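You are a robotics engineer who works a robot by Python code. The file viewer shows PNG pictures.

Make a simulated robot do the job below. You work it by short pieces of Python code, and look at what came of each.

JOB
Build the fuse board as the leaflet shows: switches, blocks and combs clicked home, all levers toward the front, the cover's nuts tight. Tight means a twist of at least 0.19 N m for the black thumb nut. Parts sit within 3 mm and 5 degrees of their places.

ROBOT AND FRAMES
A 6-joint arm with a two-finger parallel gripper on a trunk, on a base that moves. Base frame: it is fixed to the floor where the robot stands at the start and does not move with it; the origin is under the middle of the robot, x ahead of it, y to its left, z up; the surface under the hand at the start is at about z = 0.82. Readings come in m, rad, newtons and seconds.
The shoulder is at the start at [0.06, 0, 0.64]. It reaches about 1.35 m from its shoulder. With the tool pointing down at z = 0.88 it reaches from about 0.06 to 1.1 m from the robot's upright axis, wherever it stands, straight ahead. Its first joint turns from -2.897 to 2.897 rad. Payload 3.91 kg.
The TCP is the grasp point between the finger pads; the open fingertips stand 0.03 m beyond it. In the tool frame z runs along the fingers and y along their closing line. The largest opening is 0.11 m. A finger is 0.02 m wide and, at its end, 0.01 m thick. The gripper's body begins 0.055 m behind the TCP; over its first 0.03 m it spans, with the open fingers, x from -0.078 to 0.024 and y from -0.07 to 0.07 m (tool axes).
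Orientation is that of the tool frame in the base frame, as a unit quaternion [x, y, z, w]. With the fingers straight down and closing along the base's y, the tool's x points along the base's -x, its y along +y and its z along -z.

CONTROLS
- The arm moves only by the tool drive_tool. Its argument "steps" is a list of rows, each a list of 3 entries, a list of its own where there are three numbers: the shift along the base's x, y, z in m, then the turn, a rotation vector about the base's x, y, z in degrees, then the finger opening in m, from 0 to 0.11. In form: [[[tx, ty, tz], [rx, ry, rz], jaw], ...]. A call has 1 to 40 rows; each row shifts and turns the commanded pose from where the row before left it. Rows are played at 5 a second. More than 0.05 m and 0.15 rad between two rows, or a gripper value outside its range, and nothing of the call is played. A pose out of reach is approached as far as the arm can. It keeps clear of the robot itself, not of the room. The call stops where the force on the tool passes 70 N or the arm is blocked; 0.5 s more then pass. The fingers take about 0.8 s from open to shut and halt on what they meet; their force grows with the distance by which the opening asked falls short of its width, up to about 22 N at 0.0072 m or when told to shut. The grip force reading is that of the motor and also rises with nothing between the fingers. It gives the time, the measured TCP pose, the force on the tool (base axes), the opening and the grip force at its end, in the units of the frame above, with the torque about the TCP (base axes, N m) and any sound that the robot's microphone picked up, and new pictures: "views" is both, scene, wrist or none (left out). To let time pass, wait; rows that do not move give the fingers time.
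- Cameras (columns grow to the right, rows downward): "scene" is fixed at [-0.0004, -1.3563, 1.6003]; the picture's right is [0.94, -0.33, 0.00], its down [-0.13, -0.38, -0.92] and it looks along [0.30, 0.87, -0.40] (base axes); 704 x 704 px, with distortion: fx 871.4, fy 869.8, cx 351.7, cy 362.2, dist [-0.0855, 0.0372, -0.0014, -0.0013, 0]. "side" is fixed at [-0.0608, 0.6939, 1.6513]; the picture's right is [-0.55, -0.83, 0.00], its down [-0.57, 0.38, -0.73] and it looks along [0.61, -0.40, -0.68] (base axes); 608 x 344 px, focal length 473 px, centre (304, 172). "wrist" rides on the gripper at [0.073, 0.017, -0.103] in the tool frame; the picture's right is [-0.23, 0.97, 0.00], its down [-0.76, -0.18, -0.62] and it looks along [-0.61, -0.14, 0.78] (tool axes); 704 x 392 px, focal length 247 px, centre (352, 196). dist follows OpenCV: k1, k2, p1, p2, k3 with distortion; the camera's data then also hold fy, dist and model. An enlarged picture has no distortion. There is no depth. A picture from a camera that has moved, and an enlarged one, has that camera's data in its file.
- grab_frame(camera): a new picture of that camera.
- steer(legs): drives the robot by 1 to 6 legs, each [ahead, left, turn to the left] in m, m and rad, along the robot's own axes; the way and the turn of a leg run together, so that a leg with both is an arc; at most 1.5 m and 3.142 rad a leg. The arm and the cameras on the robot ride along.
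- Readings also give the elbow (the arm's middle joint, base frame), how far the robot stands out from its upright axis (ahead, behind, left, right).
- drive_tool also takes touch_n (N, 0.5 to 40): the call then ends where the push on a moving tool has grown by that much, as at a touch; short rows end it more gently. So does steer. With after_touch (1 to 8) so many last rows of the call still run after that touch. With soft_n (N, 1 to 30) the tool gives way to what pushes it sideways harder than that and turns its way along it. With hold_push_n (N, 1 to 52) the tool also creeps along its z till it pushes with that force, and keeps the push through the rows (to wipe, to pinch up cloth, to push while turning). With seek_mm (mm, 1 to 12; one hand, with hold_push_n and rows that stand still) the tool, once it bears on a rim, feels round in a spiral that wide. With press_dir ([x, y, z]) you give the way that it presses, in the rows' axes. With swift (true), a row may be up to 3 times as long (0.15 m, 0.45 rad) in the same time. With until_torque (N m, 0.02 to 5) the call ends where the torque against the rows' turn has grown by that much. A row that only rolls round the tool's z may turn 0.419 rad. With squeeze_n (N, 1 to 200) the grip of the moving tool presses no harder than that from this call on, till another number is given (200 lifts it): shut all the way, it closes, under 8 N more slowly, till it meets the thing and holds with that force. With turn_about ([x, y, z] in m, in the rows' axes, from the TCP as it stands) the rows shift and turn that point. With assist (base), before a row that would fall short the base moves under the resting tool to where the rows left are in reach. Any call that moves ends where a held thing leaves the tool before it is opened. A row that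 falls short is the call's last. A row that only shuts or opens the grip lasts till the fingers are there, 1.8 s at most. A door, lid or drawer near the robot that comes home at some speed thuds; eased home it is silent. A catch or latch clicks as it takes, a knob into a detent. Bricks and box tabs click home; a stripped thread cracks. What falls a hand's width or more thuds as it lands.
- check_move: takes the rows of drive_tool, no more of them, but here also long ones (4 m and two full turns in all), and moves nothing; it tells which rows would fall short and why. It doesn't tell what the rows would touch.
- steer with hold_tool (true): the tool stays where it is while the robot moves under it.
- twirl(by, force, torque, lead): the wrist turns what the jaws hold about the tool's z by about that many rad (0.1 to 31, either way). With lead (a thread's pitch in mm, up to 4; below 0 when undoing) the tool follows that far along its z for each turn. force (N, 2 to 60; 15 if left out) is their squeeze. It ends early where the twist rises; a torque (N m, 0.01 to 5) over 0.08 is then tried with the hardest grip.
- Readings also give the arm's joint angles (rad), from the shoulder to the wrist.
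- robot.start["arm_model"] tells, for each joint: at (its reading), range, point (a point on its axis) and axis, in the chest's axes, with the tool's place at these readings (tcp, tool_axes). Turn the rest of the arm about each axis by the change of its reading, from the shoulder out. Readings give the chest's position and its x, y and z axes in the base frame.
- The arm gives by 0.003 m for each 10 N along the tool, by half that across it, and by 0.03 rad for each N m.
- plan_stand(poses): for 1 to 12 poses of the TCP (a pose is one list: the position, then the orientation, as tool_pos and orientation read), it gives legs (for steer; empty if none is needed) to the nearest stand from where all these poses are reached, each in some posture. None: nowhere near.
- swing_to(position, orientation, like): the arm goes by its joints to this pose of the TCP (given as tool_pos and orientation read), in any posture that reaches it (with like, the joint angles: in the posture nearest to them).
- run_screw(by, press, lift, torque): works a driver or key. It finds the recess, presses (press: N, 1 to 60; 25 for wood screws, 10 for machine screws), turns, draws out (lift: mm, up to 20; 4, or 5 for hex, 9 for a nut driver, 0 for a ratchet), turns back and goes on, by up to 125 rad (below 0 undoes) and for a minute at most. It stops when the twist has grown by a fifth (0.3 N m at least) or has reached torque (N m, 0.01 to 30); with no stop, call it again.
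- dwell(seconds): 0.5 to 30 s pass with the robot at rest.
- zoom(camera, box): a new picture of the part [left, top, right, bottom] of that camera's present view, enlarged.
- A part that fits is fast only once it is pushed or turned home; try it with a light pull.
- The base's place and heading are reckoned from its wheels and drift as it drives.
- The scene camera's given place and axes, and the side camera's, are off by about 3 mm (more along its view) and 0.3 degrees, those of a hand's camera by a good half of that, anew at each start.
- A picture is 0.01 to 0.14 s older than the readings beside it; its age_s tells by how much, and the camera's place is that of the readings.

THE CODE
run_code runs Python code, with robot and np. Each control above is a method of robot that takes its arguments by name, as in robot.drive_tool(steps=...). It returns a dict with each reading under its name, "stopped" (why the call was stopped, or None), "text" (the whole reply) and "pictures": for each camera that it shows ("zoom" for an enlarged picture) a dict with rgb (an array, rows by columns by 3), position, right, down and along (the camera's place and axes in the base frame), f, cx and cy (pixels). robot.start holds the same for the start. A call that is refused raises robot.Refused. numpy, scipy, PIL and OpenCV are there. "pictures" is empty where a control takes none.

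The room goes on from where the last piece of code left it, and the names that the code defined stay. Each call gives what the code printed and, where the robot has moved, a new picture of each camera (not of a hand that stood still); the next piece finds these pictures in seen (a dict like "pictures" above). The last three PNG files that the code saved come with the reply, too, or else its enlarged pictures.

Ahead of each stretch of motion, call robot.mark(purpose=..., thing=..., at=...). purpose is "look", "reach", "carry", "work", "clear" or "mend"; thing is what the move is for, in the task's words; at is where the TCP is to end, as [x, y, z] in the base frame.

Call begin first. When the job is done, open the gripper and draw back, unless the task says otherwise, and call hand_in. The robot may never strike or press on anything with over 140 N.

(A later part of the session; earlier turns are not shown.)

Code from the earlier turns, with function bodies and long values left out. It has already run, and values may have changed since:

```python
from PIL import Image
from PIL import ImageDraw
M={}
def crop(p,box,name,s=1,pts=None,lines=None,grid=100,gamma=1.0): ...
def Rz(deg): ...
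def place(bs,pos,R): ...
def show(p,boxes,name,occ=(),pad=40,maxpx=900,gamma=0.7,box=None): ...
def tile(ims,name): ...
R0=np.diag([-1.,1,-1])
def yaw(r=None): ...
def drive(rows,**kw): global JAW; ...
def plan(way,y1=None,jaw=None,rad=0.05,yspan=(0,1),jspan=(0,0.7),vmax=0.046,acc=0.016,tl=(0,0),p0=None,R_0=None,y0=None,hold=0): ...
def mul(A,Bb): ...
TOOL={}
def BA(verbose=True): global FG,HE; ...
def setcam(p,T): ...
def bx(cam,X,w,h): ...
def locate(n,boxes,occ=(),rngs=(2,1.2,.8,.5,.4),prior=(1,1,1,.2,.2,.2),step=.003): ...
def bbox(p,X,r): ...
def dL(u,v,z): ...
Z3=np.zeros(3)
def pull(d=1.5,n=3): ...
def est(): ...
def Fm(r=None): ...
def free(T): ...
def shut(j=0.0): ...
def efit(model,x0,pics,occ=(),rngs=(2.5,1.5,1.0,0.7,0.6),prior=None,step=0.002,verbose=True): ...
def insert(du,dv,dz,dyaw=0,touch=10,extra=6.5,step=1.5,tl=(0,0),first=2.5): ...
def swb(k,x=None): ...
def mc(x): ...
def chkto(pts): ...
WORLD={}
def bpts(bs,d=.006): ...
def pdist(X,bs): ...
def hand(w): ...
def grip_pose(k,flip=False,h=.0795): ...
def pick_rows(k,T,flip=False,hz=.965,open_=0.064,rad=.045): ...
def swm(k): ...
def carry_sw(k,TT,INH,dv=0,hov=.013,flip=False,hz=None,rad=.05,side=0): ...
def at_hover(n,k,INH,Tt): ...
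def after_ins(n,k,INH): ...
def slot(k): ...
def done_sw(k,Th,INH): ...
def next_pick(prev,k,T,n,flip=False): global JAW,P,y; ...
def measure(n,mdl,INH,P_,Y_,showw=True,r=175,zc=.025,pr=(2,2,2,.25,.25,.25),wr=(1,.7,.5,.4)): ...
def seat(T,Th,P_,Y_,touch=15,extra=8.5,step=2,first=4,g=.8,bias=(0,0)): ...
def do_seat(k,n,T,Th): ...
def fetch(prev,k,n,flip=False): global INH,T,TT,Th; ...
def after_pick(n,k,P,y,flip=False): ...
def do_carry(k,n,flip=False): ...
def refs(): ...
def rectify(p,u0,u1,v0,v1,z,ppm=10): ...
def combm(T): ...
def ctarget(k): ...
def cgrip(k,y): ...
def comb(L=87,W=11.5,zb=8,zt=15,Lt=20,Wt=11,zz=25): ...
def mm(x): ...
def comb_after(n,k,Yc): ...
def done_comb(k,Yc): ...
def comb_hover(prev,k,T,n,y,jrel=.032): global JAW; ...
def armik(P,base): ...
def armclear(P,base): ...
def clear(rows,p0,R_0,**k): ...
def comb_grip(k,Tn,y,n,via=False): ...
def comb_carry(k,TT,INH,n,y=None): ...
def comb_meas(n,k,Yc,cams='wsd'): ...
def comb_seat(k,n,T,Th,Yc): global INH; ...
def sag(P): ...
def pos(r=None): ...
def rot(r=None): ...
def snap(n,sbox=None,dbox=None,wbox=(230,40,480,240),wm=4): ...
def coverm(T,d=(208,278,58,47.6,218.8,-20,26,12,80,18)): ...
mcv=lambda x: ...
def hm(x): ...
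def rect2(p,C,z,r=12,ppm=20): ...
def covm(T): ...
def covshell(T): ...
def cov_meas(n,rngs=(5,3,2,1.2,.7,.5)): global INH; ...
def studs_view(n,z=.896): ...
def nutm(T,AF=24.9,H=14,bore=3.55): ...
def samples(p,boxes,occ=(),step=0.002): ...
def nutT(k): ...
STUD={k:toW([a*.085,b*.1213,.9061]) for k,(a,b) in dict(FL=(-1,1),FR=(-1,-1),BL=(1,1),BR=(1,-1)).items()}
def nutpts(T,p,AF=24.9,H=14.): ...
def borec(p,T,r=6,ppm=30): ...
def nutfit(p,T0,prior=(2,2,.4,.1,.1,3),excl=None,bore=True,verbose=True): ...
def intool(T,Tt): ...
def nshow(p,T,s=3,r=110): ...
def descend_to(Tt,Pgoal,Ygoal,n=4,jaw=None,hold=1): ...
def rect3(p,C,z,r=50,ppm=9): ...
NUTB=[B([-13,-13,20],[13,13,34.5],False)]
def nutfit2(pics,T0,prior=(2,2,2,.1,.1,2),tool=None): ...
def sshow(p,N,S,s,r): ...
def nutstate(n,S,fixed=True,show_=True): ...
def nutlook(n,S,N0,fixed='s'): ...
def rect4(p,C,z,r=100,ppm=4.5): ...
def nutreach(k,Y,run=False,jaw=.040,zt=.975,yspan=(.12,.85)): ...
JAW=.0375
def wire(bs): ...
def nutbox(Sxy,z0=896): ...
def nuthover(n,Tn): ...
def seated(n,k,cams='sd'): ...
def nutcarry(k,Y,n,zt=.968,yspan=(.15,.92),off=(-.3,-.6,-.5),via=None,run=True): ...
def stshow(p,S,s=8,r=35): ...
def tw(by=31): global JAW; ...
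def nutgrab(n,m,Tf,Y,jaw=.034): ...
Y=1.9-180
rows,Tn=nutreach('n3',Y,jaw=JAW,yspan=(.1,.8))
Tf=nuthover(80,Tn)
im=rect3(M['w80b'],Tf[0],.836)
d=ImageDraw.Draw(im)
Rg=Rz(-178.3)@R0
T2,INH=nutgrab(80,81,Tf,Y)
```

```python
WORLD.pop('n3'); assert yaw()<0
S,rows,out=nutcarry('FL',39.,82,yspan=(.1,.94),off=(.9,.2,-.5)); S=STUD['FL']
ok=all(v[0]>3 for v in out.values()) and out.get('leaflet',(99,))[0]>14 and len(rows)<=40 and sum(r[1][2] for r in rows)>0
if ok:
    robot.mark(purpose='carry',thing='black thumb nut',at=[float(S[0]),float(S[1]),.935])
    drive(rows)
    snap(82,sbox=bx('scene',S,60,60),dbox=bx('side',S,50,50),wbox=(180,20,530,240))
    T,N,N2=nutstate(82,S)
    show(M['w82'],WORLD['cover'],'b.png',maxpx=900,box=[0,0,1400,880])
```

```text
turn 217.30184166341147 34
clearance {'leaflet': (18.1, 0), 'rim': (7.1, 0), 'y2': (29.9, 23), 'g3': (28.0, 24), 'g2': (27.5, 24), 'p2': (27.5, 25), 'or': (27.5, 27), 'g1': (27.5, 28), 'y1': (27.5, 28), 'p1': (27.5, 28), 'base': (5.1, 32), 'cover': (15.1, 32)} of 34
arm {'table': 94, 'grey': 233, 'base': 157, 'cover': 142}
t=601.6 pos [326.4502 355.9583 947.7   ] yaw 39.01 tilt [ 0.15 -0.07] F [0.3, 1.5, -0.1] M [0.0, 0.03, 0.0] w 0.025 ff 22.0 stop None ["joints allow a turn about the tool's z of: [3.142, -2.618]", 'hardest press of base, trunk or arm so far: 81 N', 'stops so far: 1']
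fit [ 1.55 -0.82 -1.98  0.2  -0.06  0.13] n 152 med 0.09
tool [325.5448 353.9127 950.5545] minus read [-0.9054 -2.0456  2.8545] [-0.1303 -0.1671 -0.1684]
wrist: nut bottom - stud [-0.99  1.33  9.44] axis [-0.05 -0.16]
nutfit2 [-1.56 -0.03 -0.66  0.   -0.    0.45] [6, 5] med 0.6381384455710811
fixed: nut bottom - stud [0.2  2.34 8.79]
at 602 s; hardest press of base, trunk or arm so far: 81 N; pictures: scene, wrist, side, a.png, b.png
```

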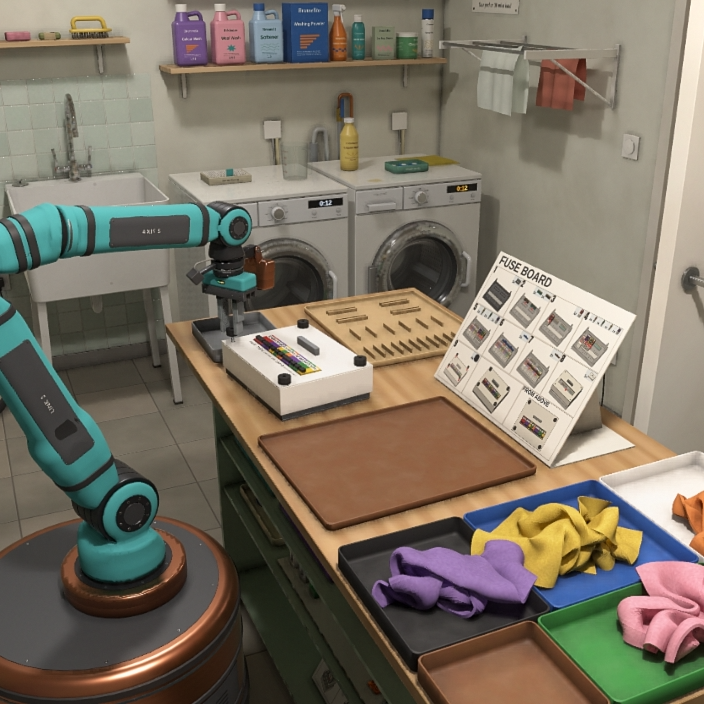

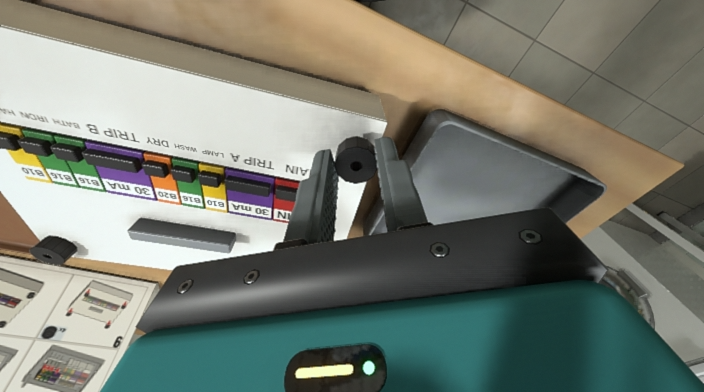

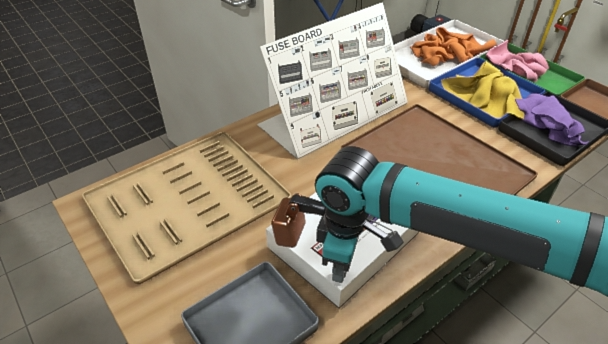

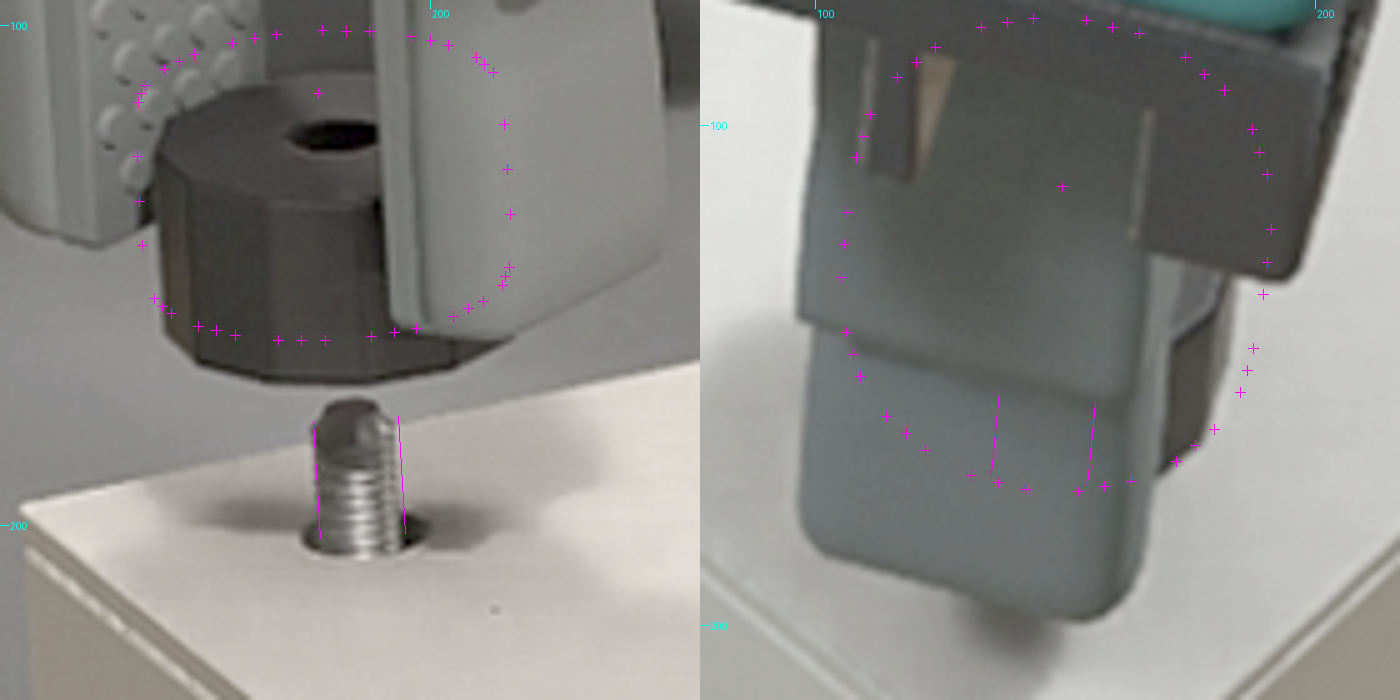

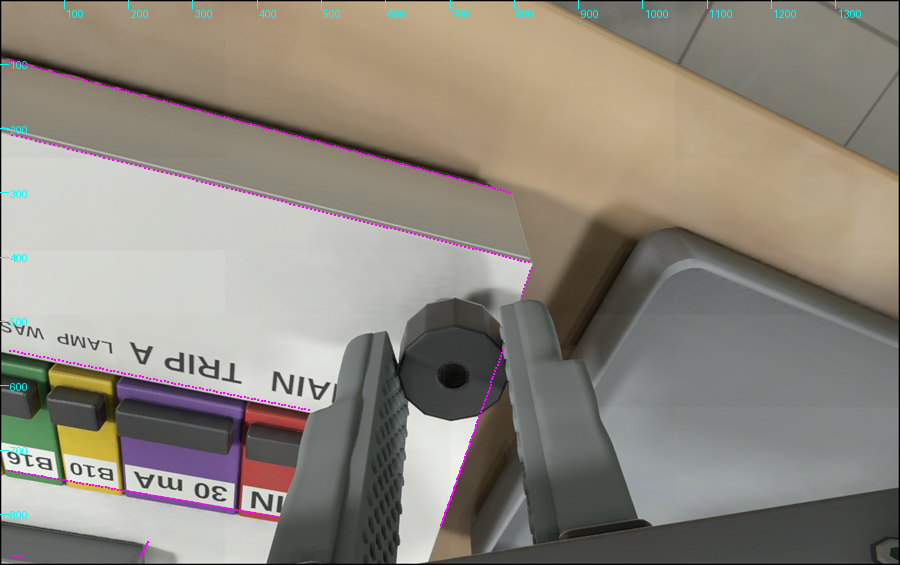

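```python
def nutstate2(n,S,z=None):
    n=str(n); p=M['w'+n]
    T=(p['tp']+np.array([-.0003,-.0006,-.0003]),p['tR']); TOOL[n]=T; setcam(p,mul(T,HE))
    N=mul(T,INH); N2=nutfit2([M['s'+n],M['d'+n]],N,tool=T,prior=(1.5,1.5,1.5,.1,.1,2)); print('fixed: nut bottom - stud',np.round((N2[0]-N2[1][:,2]*.014-S)*1e3,2))
    T=(T[0]+N2[0]-N[0],T[1]); TOOL[n]=T; setcam(p,mul(T,HE))
    occn=place(NUTB,*T)+sum([WORLD[k] for k in('red','p1','y1','g1','or','p2','g2','g3','y2')],[])
    T=locate(n,WORLD['cover'],occ=occn,rngs=(1.,.7,.5,.4),prior=(1,1,.25,.12,.12,.15)); N=mul(T,INH)
    print('wrist: nut bottom - stud',np.round((N[0]-N[1][:,2]*.014-S)*1e3,2))
    tile([sshow(M[c+n],N,S,5,70) for c in 'sd'],'a.png'); show(p,WORLD['cover'],'b.png',occ=occn,maxpx=1400,box=[0,0,1400,880])
    return T,N,N2
T,N,N2=nutstate2(82,S)
```

```text
nutfit2 [-0.4   0.81 -0.82 -0.    0.    0.01] [15, 6] med 0.18129043943285172
fixed: nut bottom - stud [0.33 2.49 5.46]
fit [ 0.15  0.09 -0.27  0.01  0.13  0.08] n 143 med 0.39
tool [326.7981 354.9578 946.8475] minus read [ 0.3479 -1.0005 -0.8525] [-0.0878  0.091  -0.0795]
wrist: nut bottom - stud [0.1  2.41 5.73]
at 602 s; hardest press of base, trunk or arm so far: 81 N; pictures: a.png, b.png
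```

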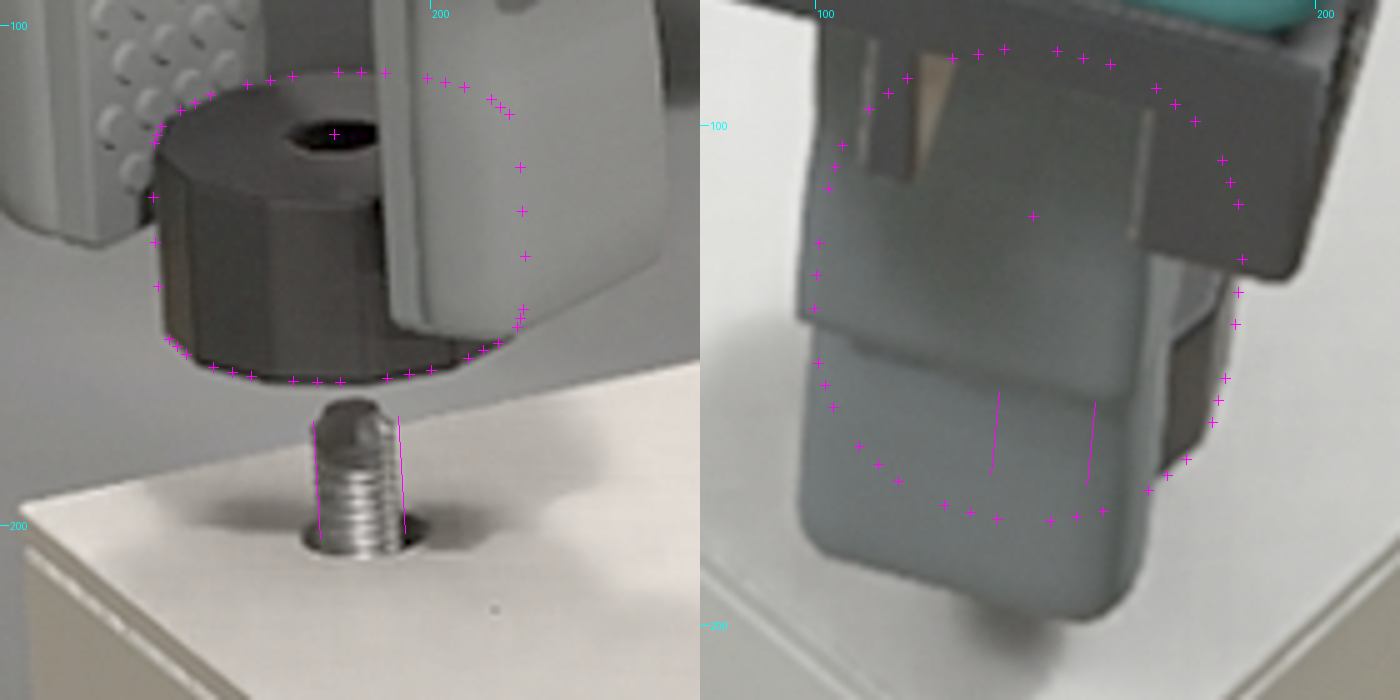

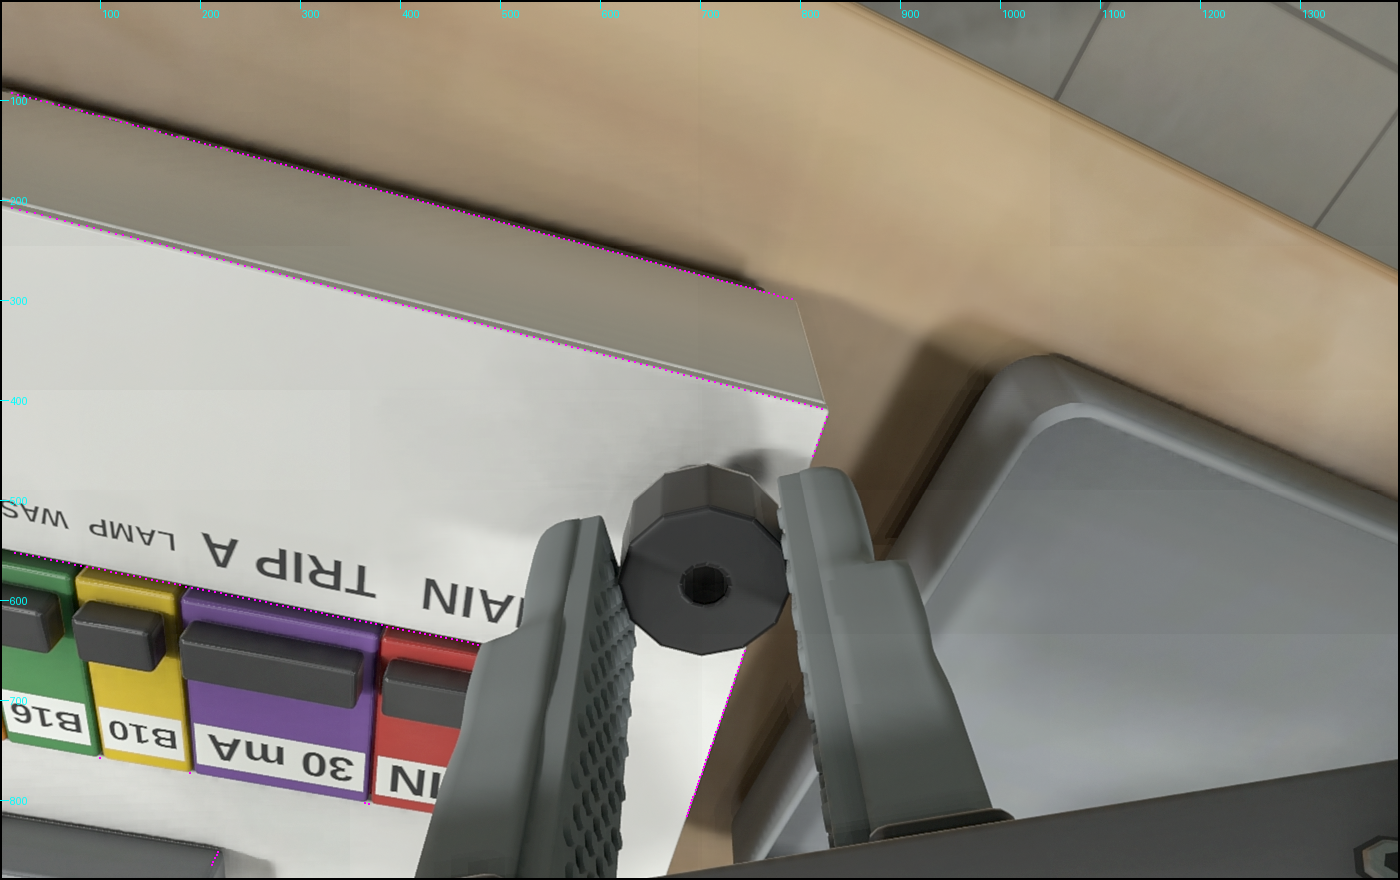

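```python
drive([[[-.0002,-.0013,-.0012],Z3,0],[[-.0001,-.0008,-.0022],Z3,0],[Z3,Z3,0]])
snap(83,sbox=bx('scene',S,60,60),dbox=bx('side',S,50,50),wbox=(180,20,530,240))
T,N,N2=nutstate2(83,S)
e=((N[0]-N[1][:,2]*.014)+(N2[0]-N2[1][:,2]*.014))/2-S+[.0001,0,0]; print('e',e*1e3)
if np.hypot(e[0],e[1])<.0012:
    c=-e*.6 if np.hypot(e[0],e[1])>.0004 else Z3
    r=drive([[[c[0],c[1],-.001],Z3,0]]+[[[0,0,-.0012],Z3,0]]*9,touch_n=3)
    snap(84,sbox=bx('scene',S,60,60),dbox=bx('side',S,50,50),wbox=(180,20,530,240))
    T,N,N2=nutstate2(84,S); print('tool - stud',(T[0]-S)*1e3)
```

```text
t=602.5 pos [327.1331 351.0559 942.8   ] yaw 39.01 tilt [ 0.15 -0.07] F [0.1, -0.3, -1.0] M [0.0, -0.01, 0.02] w 0.025 ff 21.9 stop None ["joints allow a turn about the tool's z of: [3.142, -2.618]", 'hardest press of base, trunk or arm so far: 81 N', 'stops so far: 1']
nutfit2 [-1.02 -0.47 -0.1  -0.    0.01  0.07] [15, 6] med 0.0945507265479207
fixed: nut bottom - stud [ 0.68 -1.03  1.29]
fit [ 0.12  0.17 -0.27  0.    0.13  0.07] n 138 med 0.32
tool [327.1205 351.5192 942.6743] minus read [-0.0125  0.4634 -0.1257] [-0.0827  0.0947 -0.0699]
wrist: nut bottom - stud [ 0.42 -1.03  1.56]
e [ 0.6496 -1.0304  1.4257]
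at 603 s; hardest press of base, trunk or arm so far: 81 N; pictures: scene, wrist, side, a.png, b.png
```

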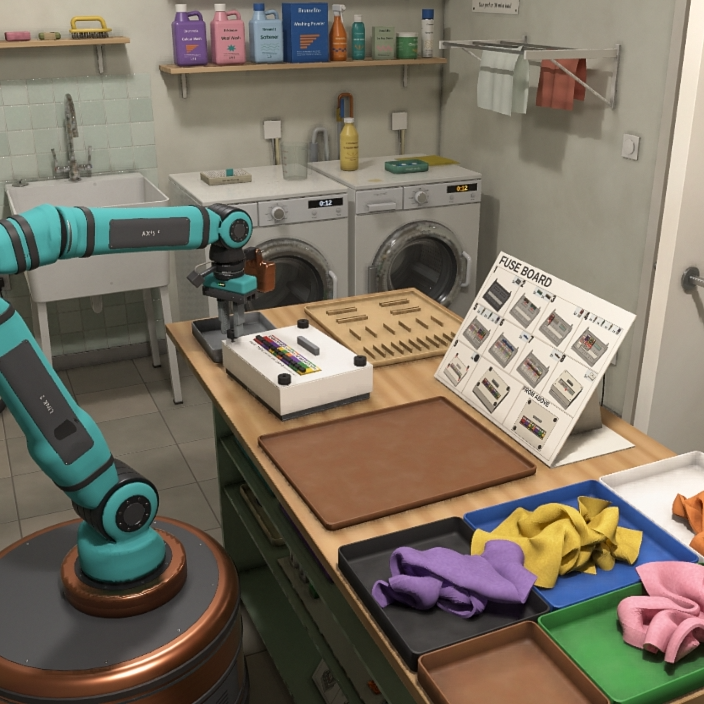

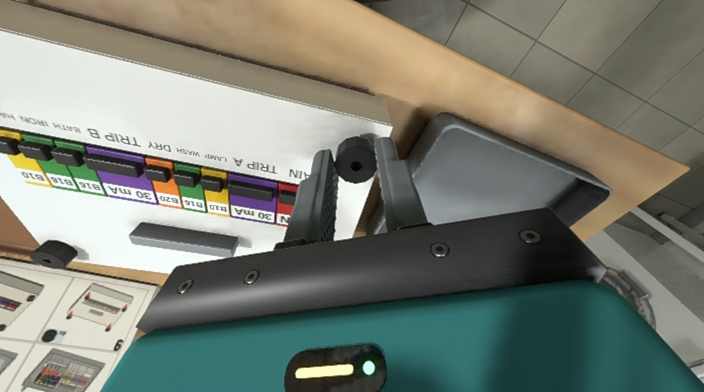

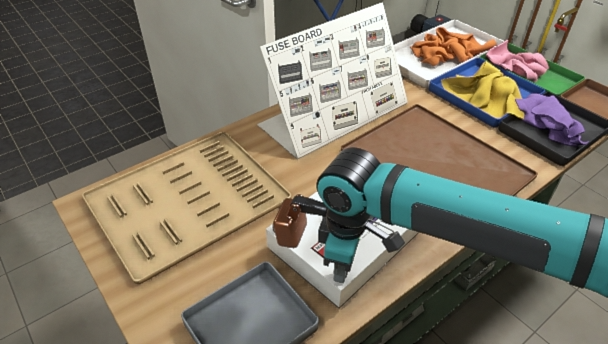

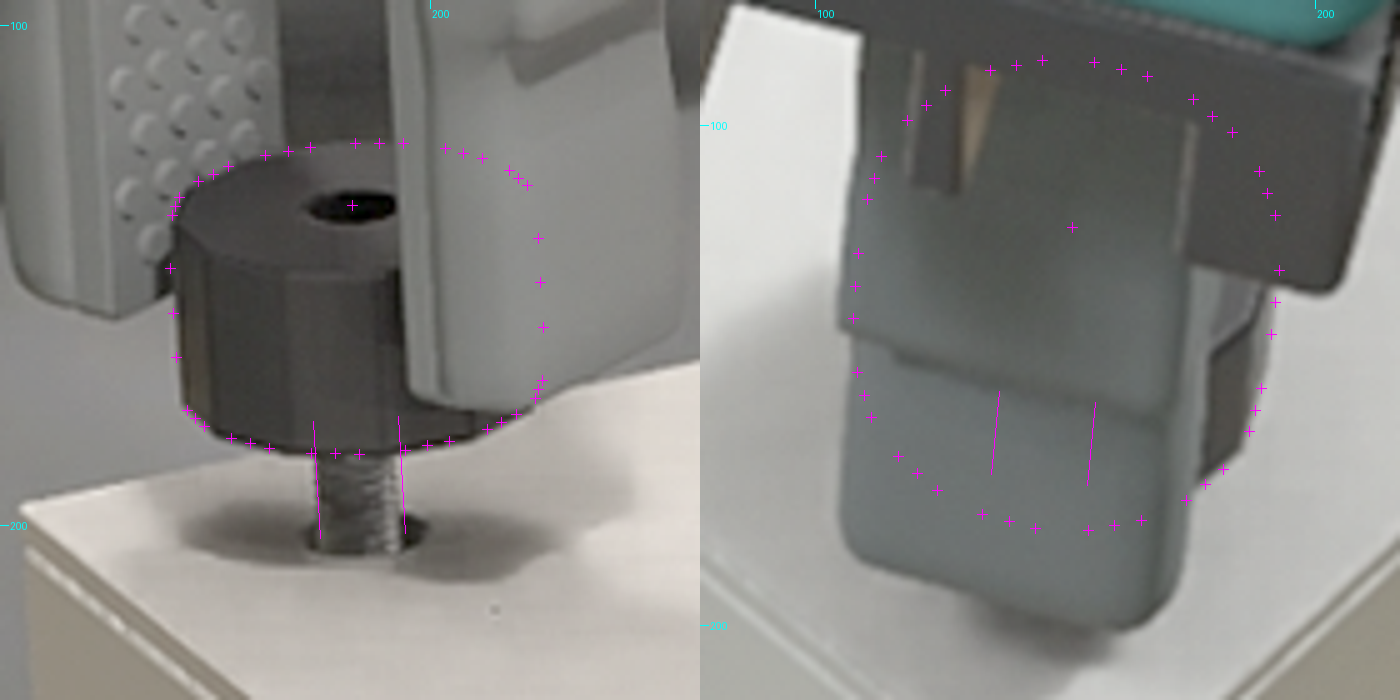

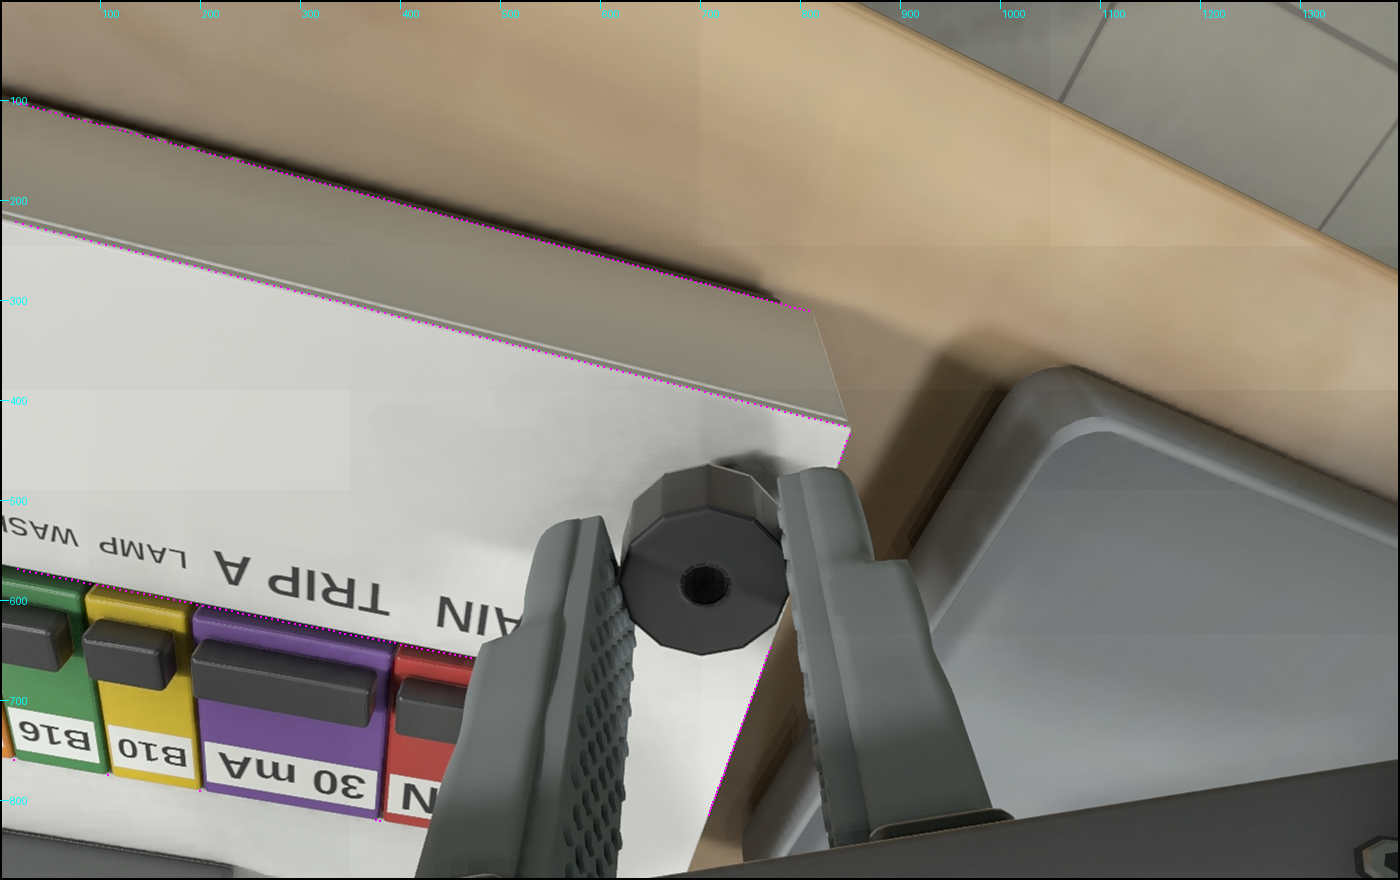

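```python
r=drive([[[-.0004,.0009,0],Z3,0],[[0,0,-.0005],Z3,0]]+[[[0,0,-.0012],Z3,0]]*8,touch_n=3)
snap(84,sbox=bx('scene',S,60,60),dbox=bx('side',S,50,50),wbox=(180,20,530,240))
T,N,N2=nutstate2(84,S); print('tool - stud',(T[0]-S)*1e3)
```

```text
t=604.9 pos [325.839  352.7604 936.    ] yaw 39.01 tilt [ 0.15 -0.07] F [1.1, -0.6, -0.9] M [-0.02, -0.03, 0.0] w 0.025 ff 22.0 stop stopped in row 9: the force on the tool changed by as much as was asked; the commanded pose now lies on the row's line, as far along as the tool got ["joints allow a turn about the tool's z of: [3.142, -2.618]", 'hardest press of base, trunk or arm so far: 81 N', 'stops so far: 1', "stopped in row 9: the force on the tool changed by as much as was asked; the commanded pose now lies on the row's line, as far along as the tool got"]
nutfit2 [-0.72  0.71 -0.68 -0.    0.   -0.05] [15, 6] med 0.3559298509398331
fixed: nut bottom - stud [-0.09 -0.43 -6.09]
fit [ 0.09  0.36 -0.25 -0.02  0.14  0.08] n 133 med 0.29
tool [326.2575 352.2919 935.2717] minus read [ 0.4185 -0.4685 -0.7283] [-0.0706  0.1197 -0.0814]
wrist: nut bottom - stud [-0.46 -0.25 -5.84]
tool - stud [-0.6503 -0.7903 29.1717]
at 605 s; hardest press of base, trunk or arm so far: 81 N; pictures: scene, wrist, side, a.png, b.png
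```

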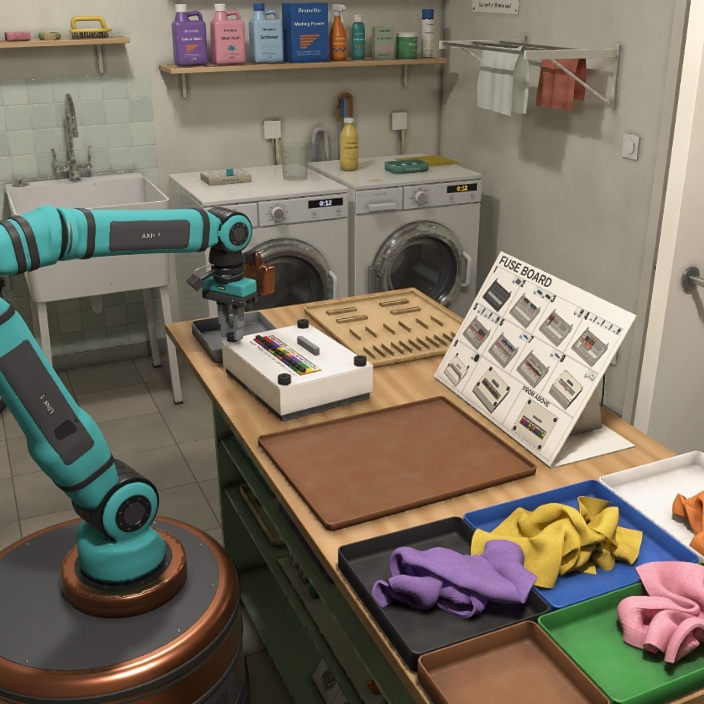

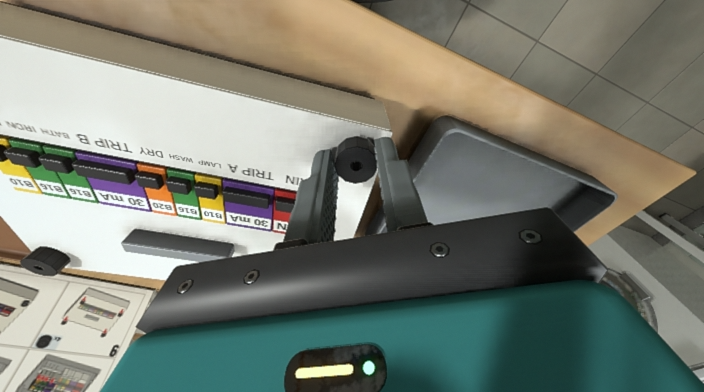

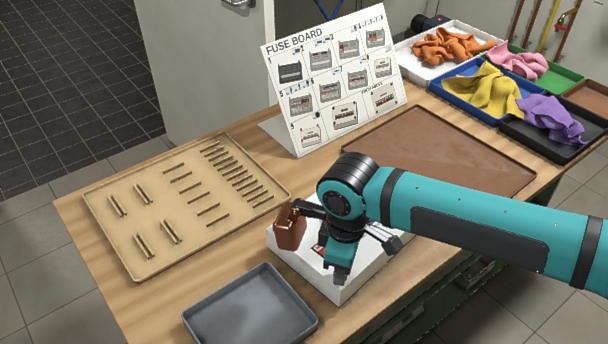

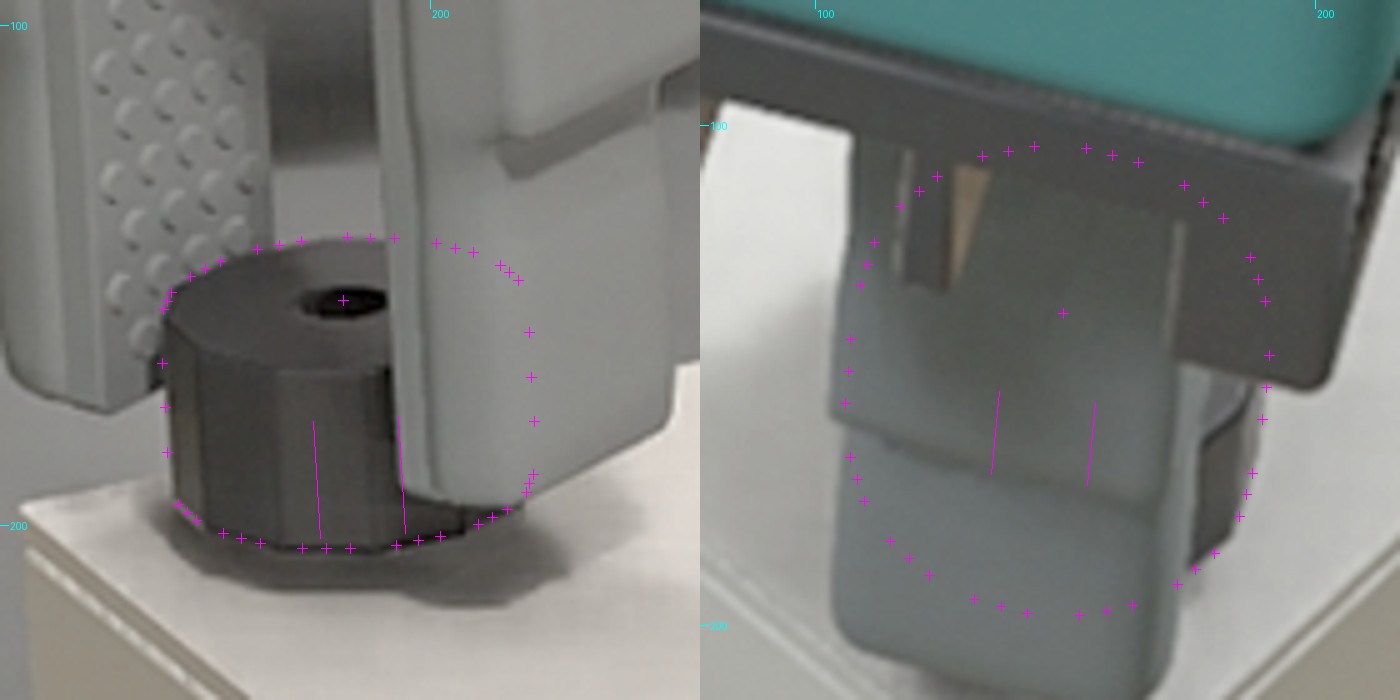

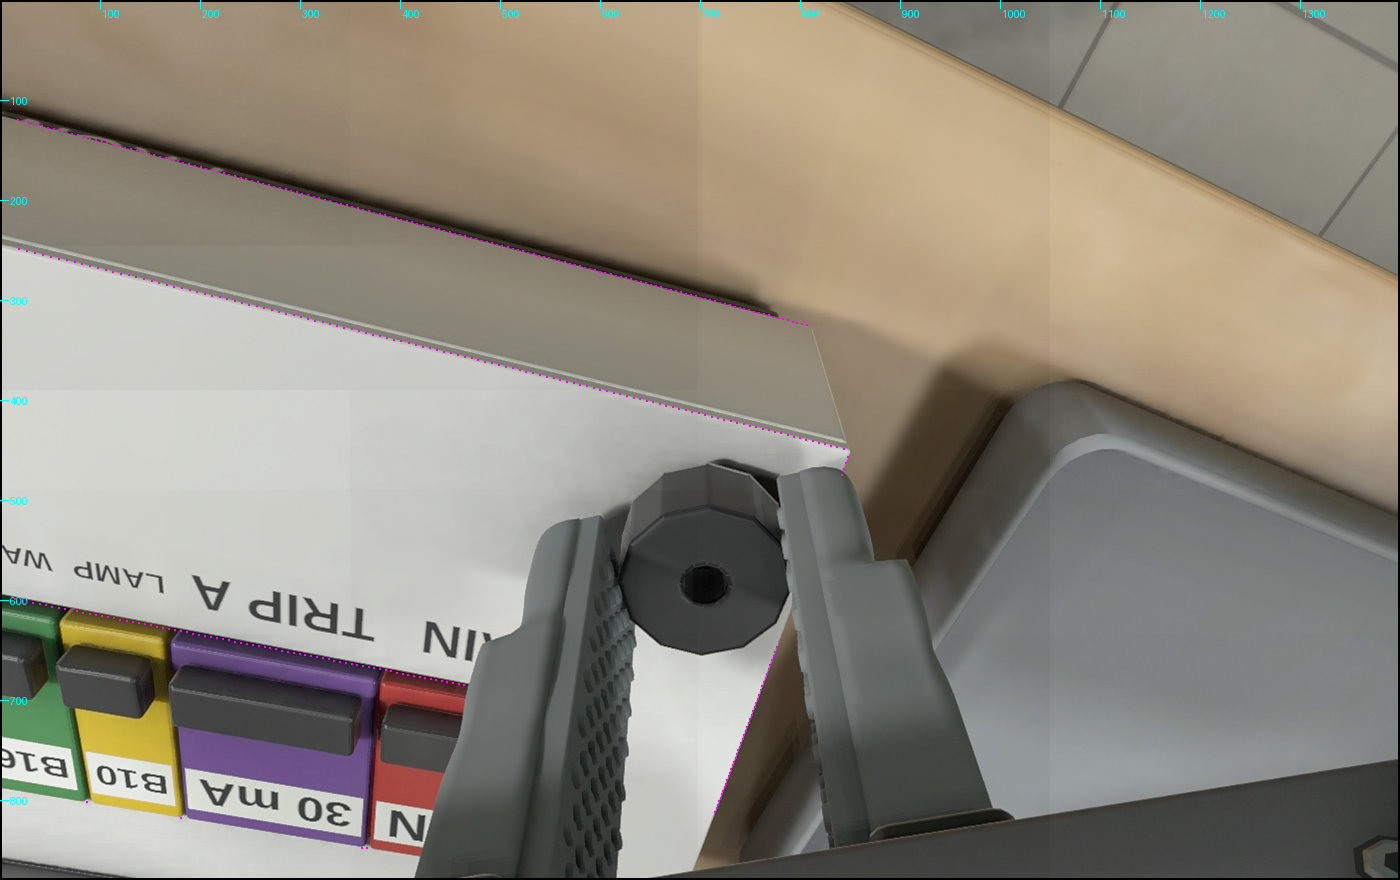

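```python
robot.mark(purpose='work',thing='black thumb nut',at=[float(S[0]),float(S[1]),.931])
r=tw()
if r['stopped'] is None: r=tw(14)
T,Nf=nutlook(85,S,(np.array([0,0,.021]),INH[1]))
N2=nutfit2([M['s85'],M['d85']],Nf,tool=T,prior=(2,2,2,.1,.1,5)); print('fixed: bottom over cover',np.round((N2[0]-[S[0],S[1],.910])*1e3,2))
```

```text
t=672.8 pos [327.8464 354.8534 934.7   ] yaw -120.66 tilt [ 0.5  -0.64] F [0.9, 0.3, -0.1] M [0.0, -0.01, -0.01] w 0.039 ff 0.1 stop None ['mean force: [-0.67, 0.03, -0.13]', 'hardest press of base, trunk or arm so far: 81 N', 'stops so far: 1', 'fingers rolled: 21.642', 'strokes: 8']
t=728.2 pos [326.0408 353.2597 933.5   ] yaw 1.93 tilt [-0.11 -0.46] F [0.6, 0.5, -0.4] M [0.0, 0.01, 0.03] w 0.0395 ff 0.1 stop the twist at the wrist rose to the torque asked for ['mean force: [0.07, -0.15, -0.05]', 'hardest press of base, trunk or arm so far: 81 N', 'stops so far: 1', 'fingers rolled: 10.263', 'strokes: 6', 'stopped: the twist at the wrist rose to the torque asked for']
fit [-0.22 -0.28  0.3   0.13  0.06  0.01] n 156 med 0.07
tool [326.3967 352.6593 933.3784] minus read [ 0.356  -0.6004 -0.1216] [-0.1124  0.0836 -0.0181]
tool - stud [-0.51 -0.42 27.28] tilt [ 0.38 -0.22]
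nut: e 0.26 bottom over cover [-0.36 -0.51  0.71] in tool (array([ 0.11,  0.1 , 22.67]), np.float64(9.33)) lean [-0.46  0.38]
nutfit2 [ 0.03  0.22 -0.66  0.   -0.    0.08] [18, 13] med 0.16400387044063633
fixed: bottom over cover [-0.41 -0.64  0.05]
at 728 s; hardest press of base, trunk or arm so far: 81 N; pictures: scene, wrist, side, a.png
```

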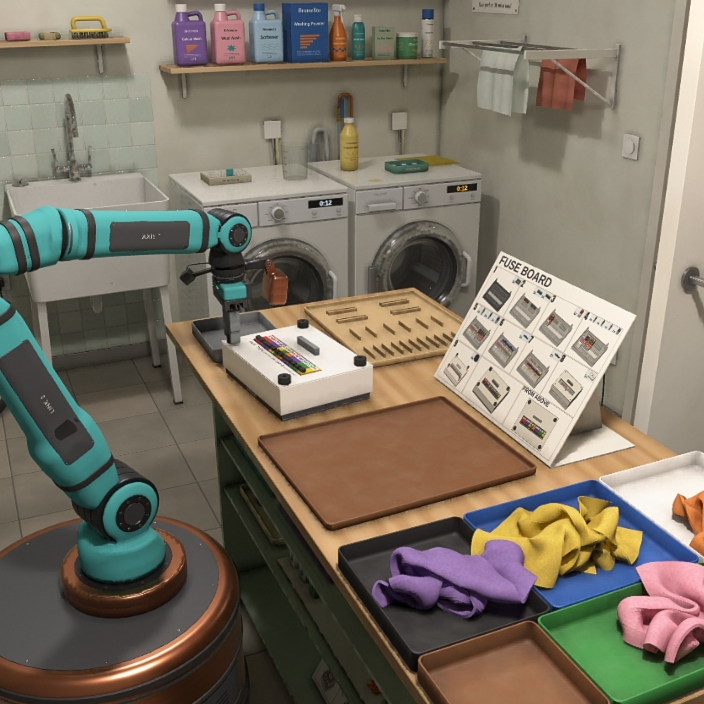

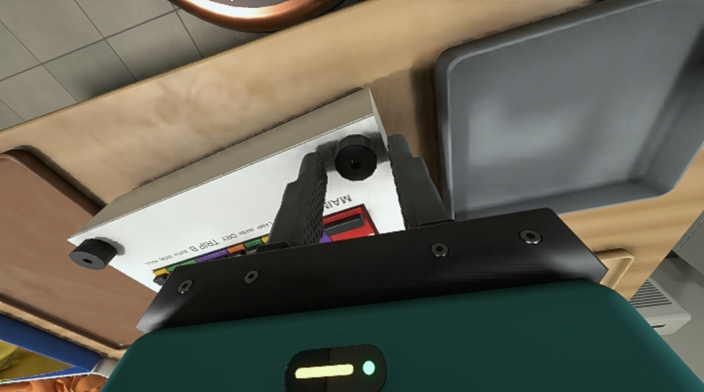

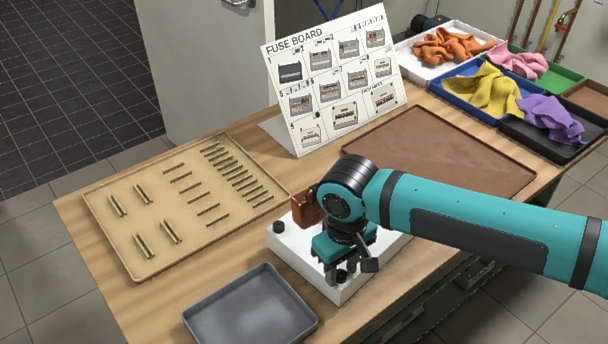

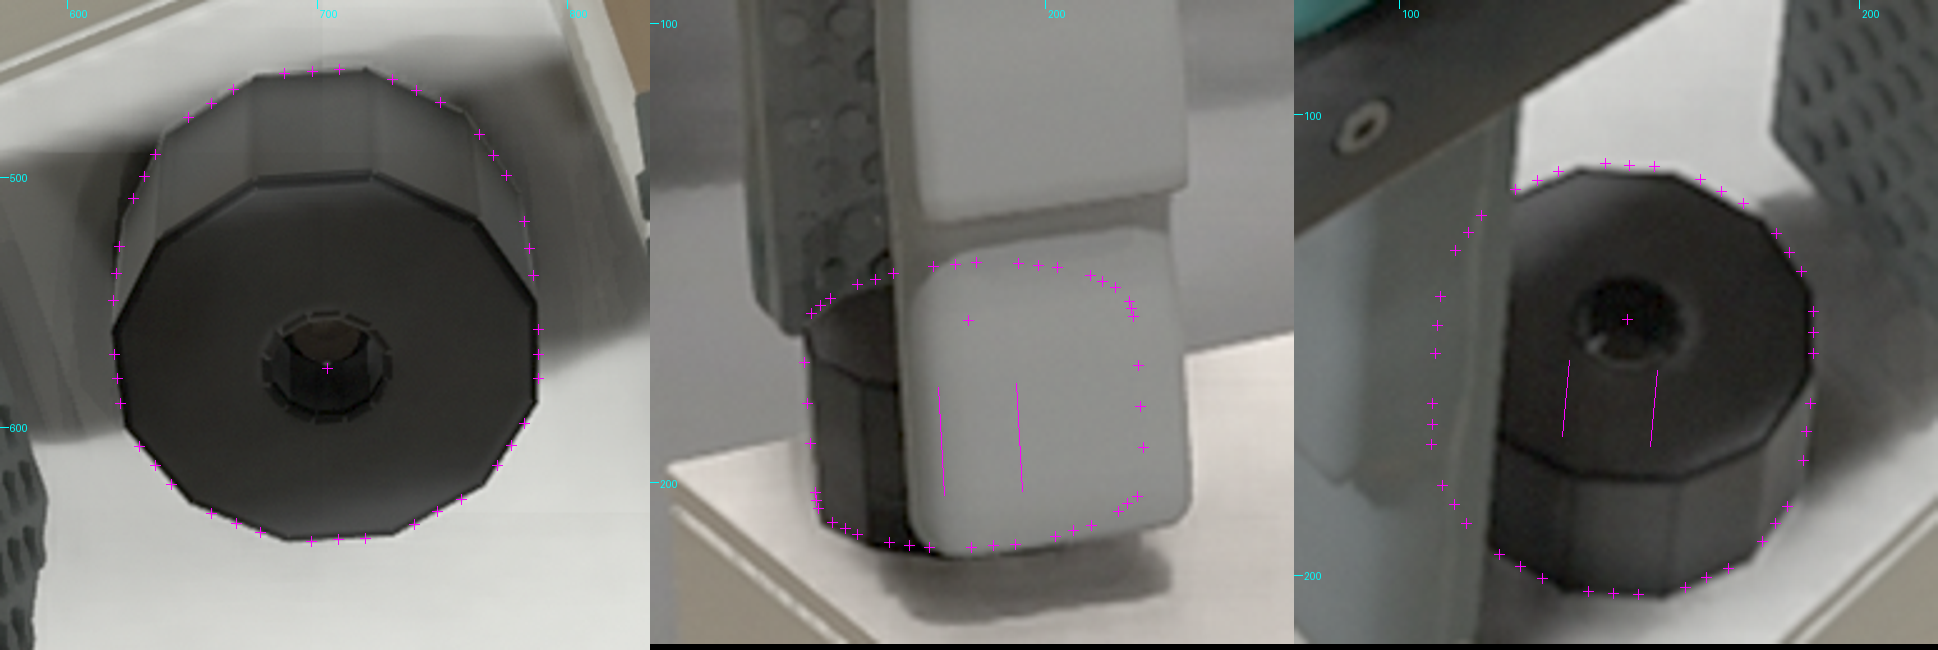

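```python
WORLD['nFL']=nutbox(STUD['FL'])
p=pos(); G=np.array([.28,.20,1.09])
rows=plan([p+[0,0,.07],G],None,.06,rad=.04,jspan=(.2,.8),hold=1)
o=clear(rows,p,rot(),thr=.02)
robot.mark(purpose='clear',thing='fuse board',at=[float(v) for v in G])
if min(v[0] for v in o.values())>3: drive(rows)
ims=[]
for k in ('FL','FR','BL','BR'):
    snap('f'+k,sbox=bx('scene',STUD[k],60,60),dbox=bx('side',STUD[k],50,50),wbox=None)
    Ns=seated('f'+k,k); ims.append([sshow(M[c+'f'+k],Ns,STUD[k],3.2,70) for c in 'sd'])
o=Image.new('RGB',(448*4,448*2))
for i,(a,b) in enumerate(ims): o.paste(a,(448*i,0)); o.paste(b,(448*i,448))
o.save('a.png')
snap('fin',sbox=[205,300,390,430],dbox=[250,150,440,315],wbox=None)
tile([crop(M[c+'fin'],[0,0,M[c+'fin']['rgb'].shape[1],M[c+'fin']['rgb'].shape[0]],None,.85,grid=0) for c in 'sd'],'b.png')
```

```text
clearance {'base': (11.0, 0), 'cover': (9.7, 0), 'nFL': (7.0, 0)} of 10
arm {'table': 197, 'grey': 228, 'base': 166, 'cover': 176}
t=730.6 pos [ 278.5105  201.9242 1091.1   ] yaw 1.93 tilt [0.23 0.  ] F [-0.2, 0.1, 0.3] M [0.02, -0.01, -0.01] w 0.0599 ff 0.0 stop None ["joints allow a turn about the tool's z of: [3.142, -2.793]", 'hardest press of base, trunk or arm so far: 81 N', 'stops so far: 1']
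nutfit2 [-0.4  -0.54  0.13  0.01 -0.   -7.77] [42, 42] med 0.14922996566950839
nutfit2 [-0.52 -0.48  0.13  0.01 -0.    8.38] [42, 42] med 0.3329532111412249
nutfit2 [-0.56 -0.37  0.13  0.01 -0.    1.84] [42, 42] med 0.1489284509179491
FL nut bottom over cover [-0.4  -0.54  0.13] e 0.36
nutfit2 [ 0.19 -0.08  0.25  0.01 -0.    0.68] [42, 27] med 0.1622543257430841
nutfit2 [ 0.17 -0.1   0.25  0.01 -0.   -7.68] [42, 26] med 0.1830616505715624
nutfit2 [ 0.14 -0.14  0.25  0.01 -0.01  9.29] [42, 27] med 0.2072523805491539
FR nut bottom over cover [ 0.18 -0.08  0.25] e 0.75
nutfit2 [-0.25  0.09 -0.02  0.01 -0.   -1.22] [42, 42] med 0.4348648153448271
nutfit2 [-0.2   0.17 -0.04  0.01 -0.01 -8.92] [42, 42] med 0.4628397930563036
nutfit2 [-0.2   0.18 -0.02  0.01 -0.01  8.19] [42, 42] med 0.4407419534667747
BL nut bottom over cover [-0.25  0.09 -0.02] e 0.82
nutfit2 [ 0.28  0.49  0.2   0.   -0.   -8.86] [42, 42] med 0.3280108790925688
nutfit2 [ 0.33  0.42  0.21  0.   -0.01  8.56] [42, 42] med 0.3194132378667844
nutfit2 [ 0.43  0.37  0.2   0.   -0.    0.22] [42, 42] med 0.32313270116649384
BR nut bottom over cover [0.28 0.49 0.2 ] e 0.79
at 731 s; hardest press of base, trunk or arm so far: 81 N; pictures: scene, wrist, side, a.png, b.png
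```

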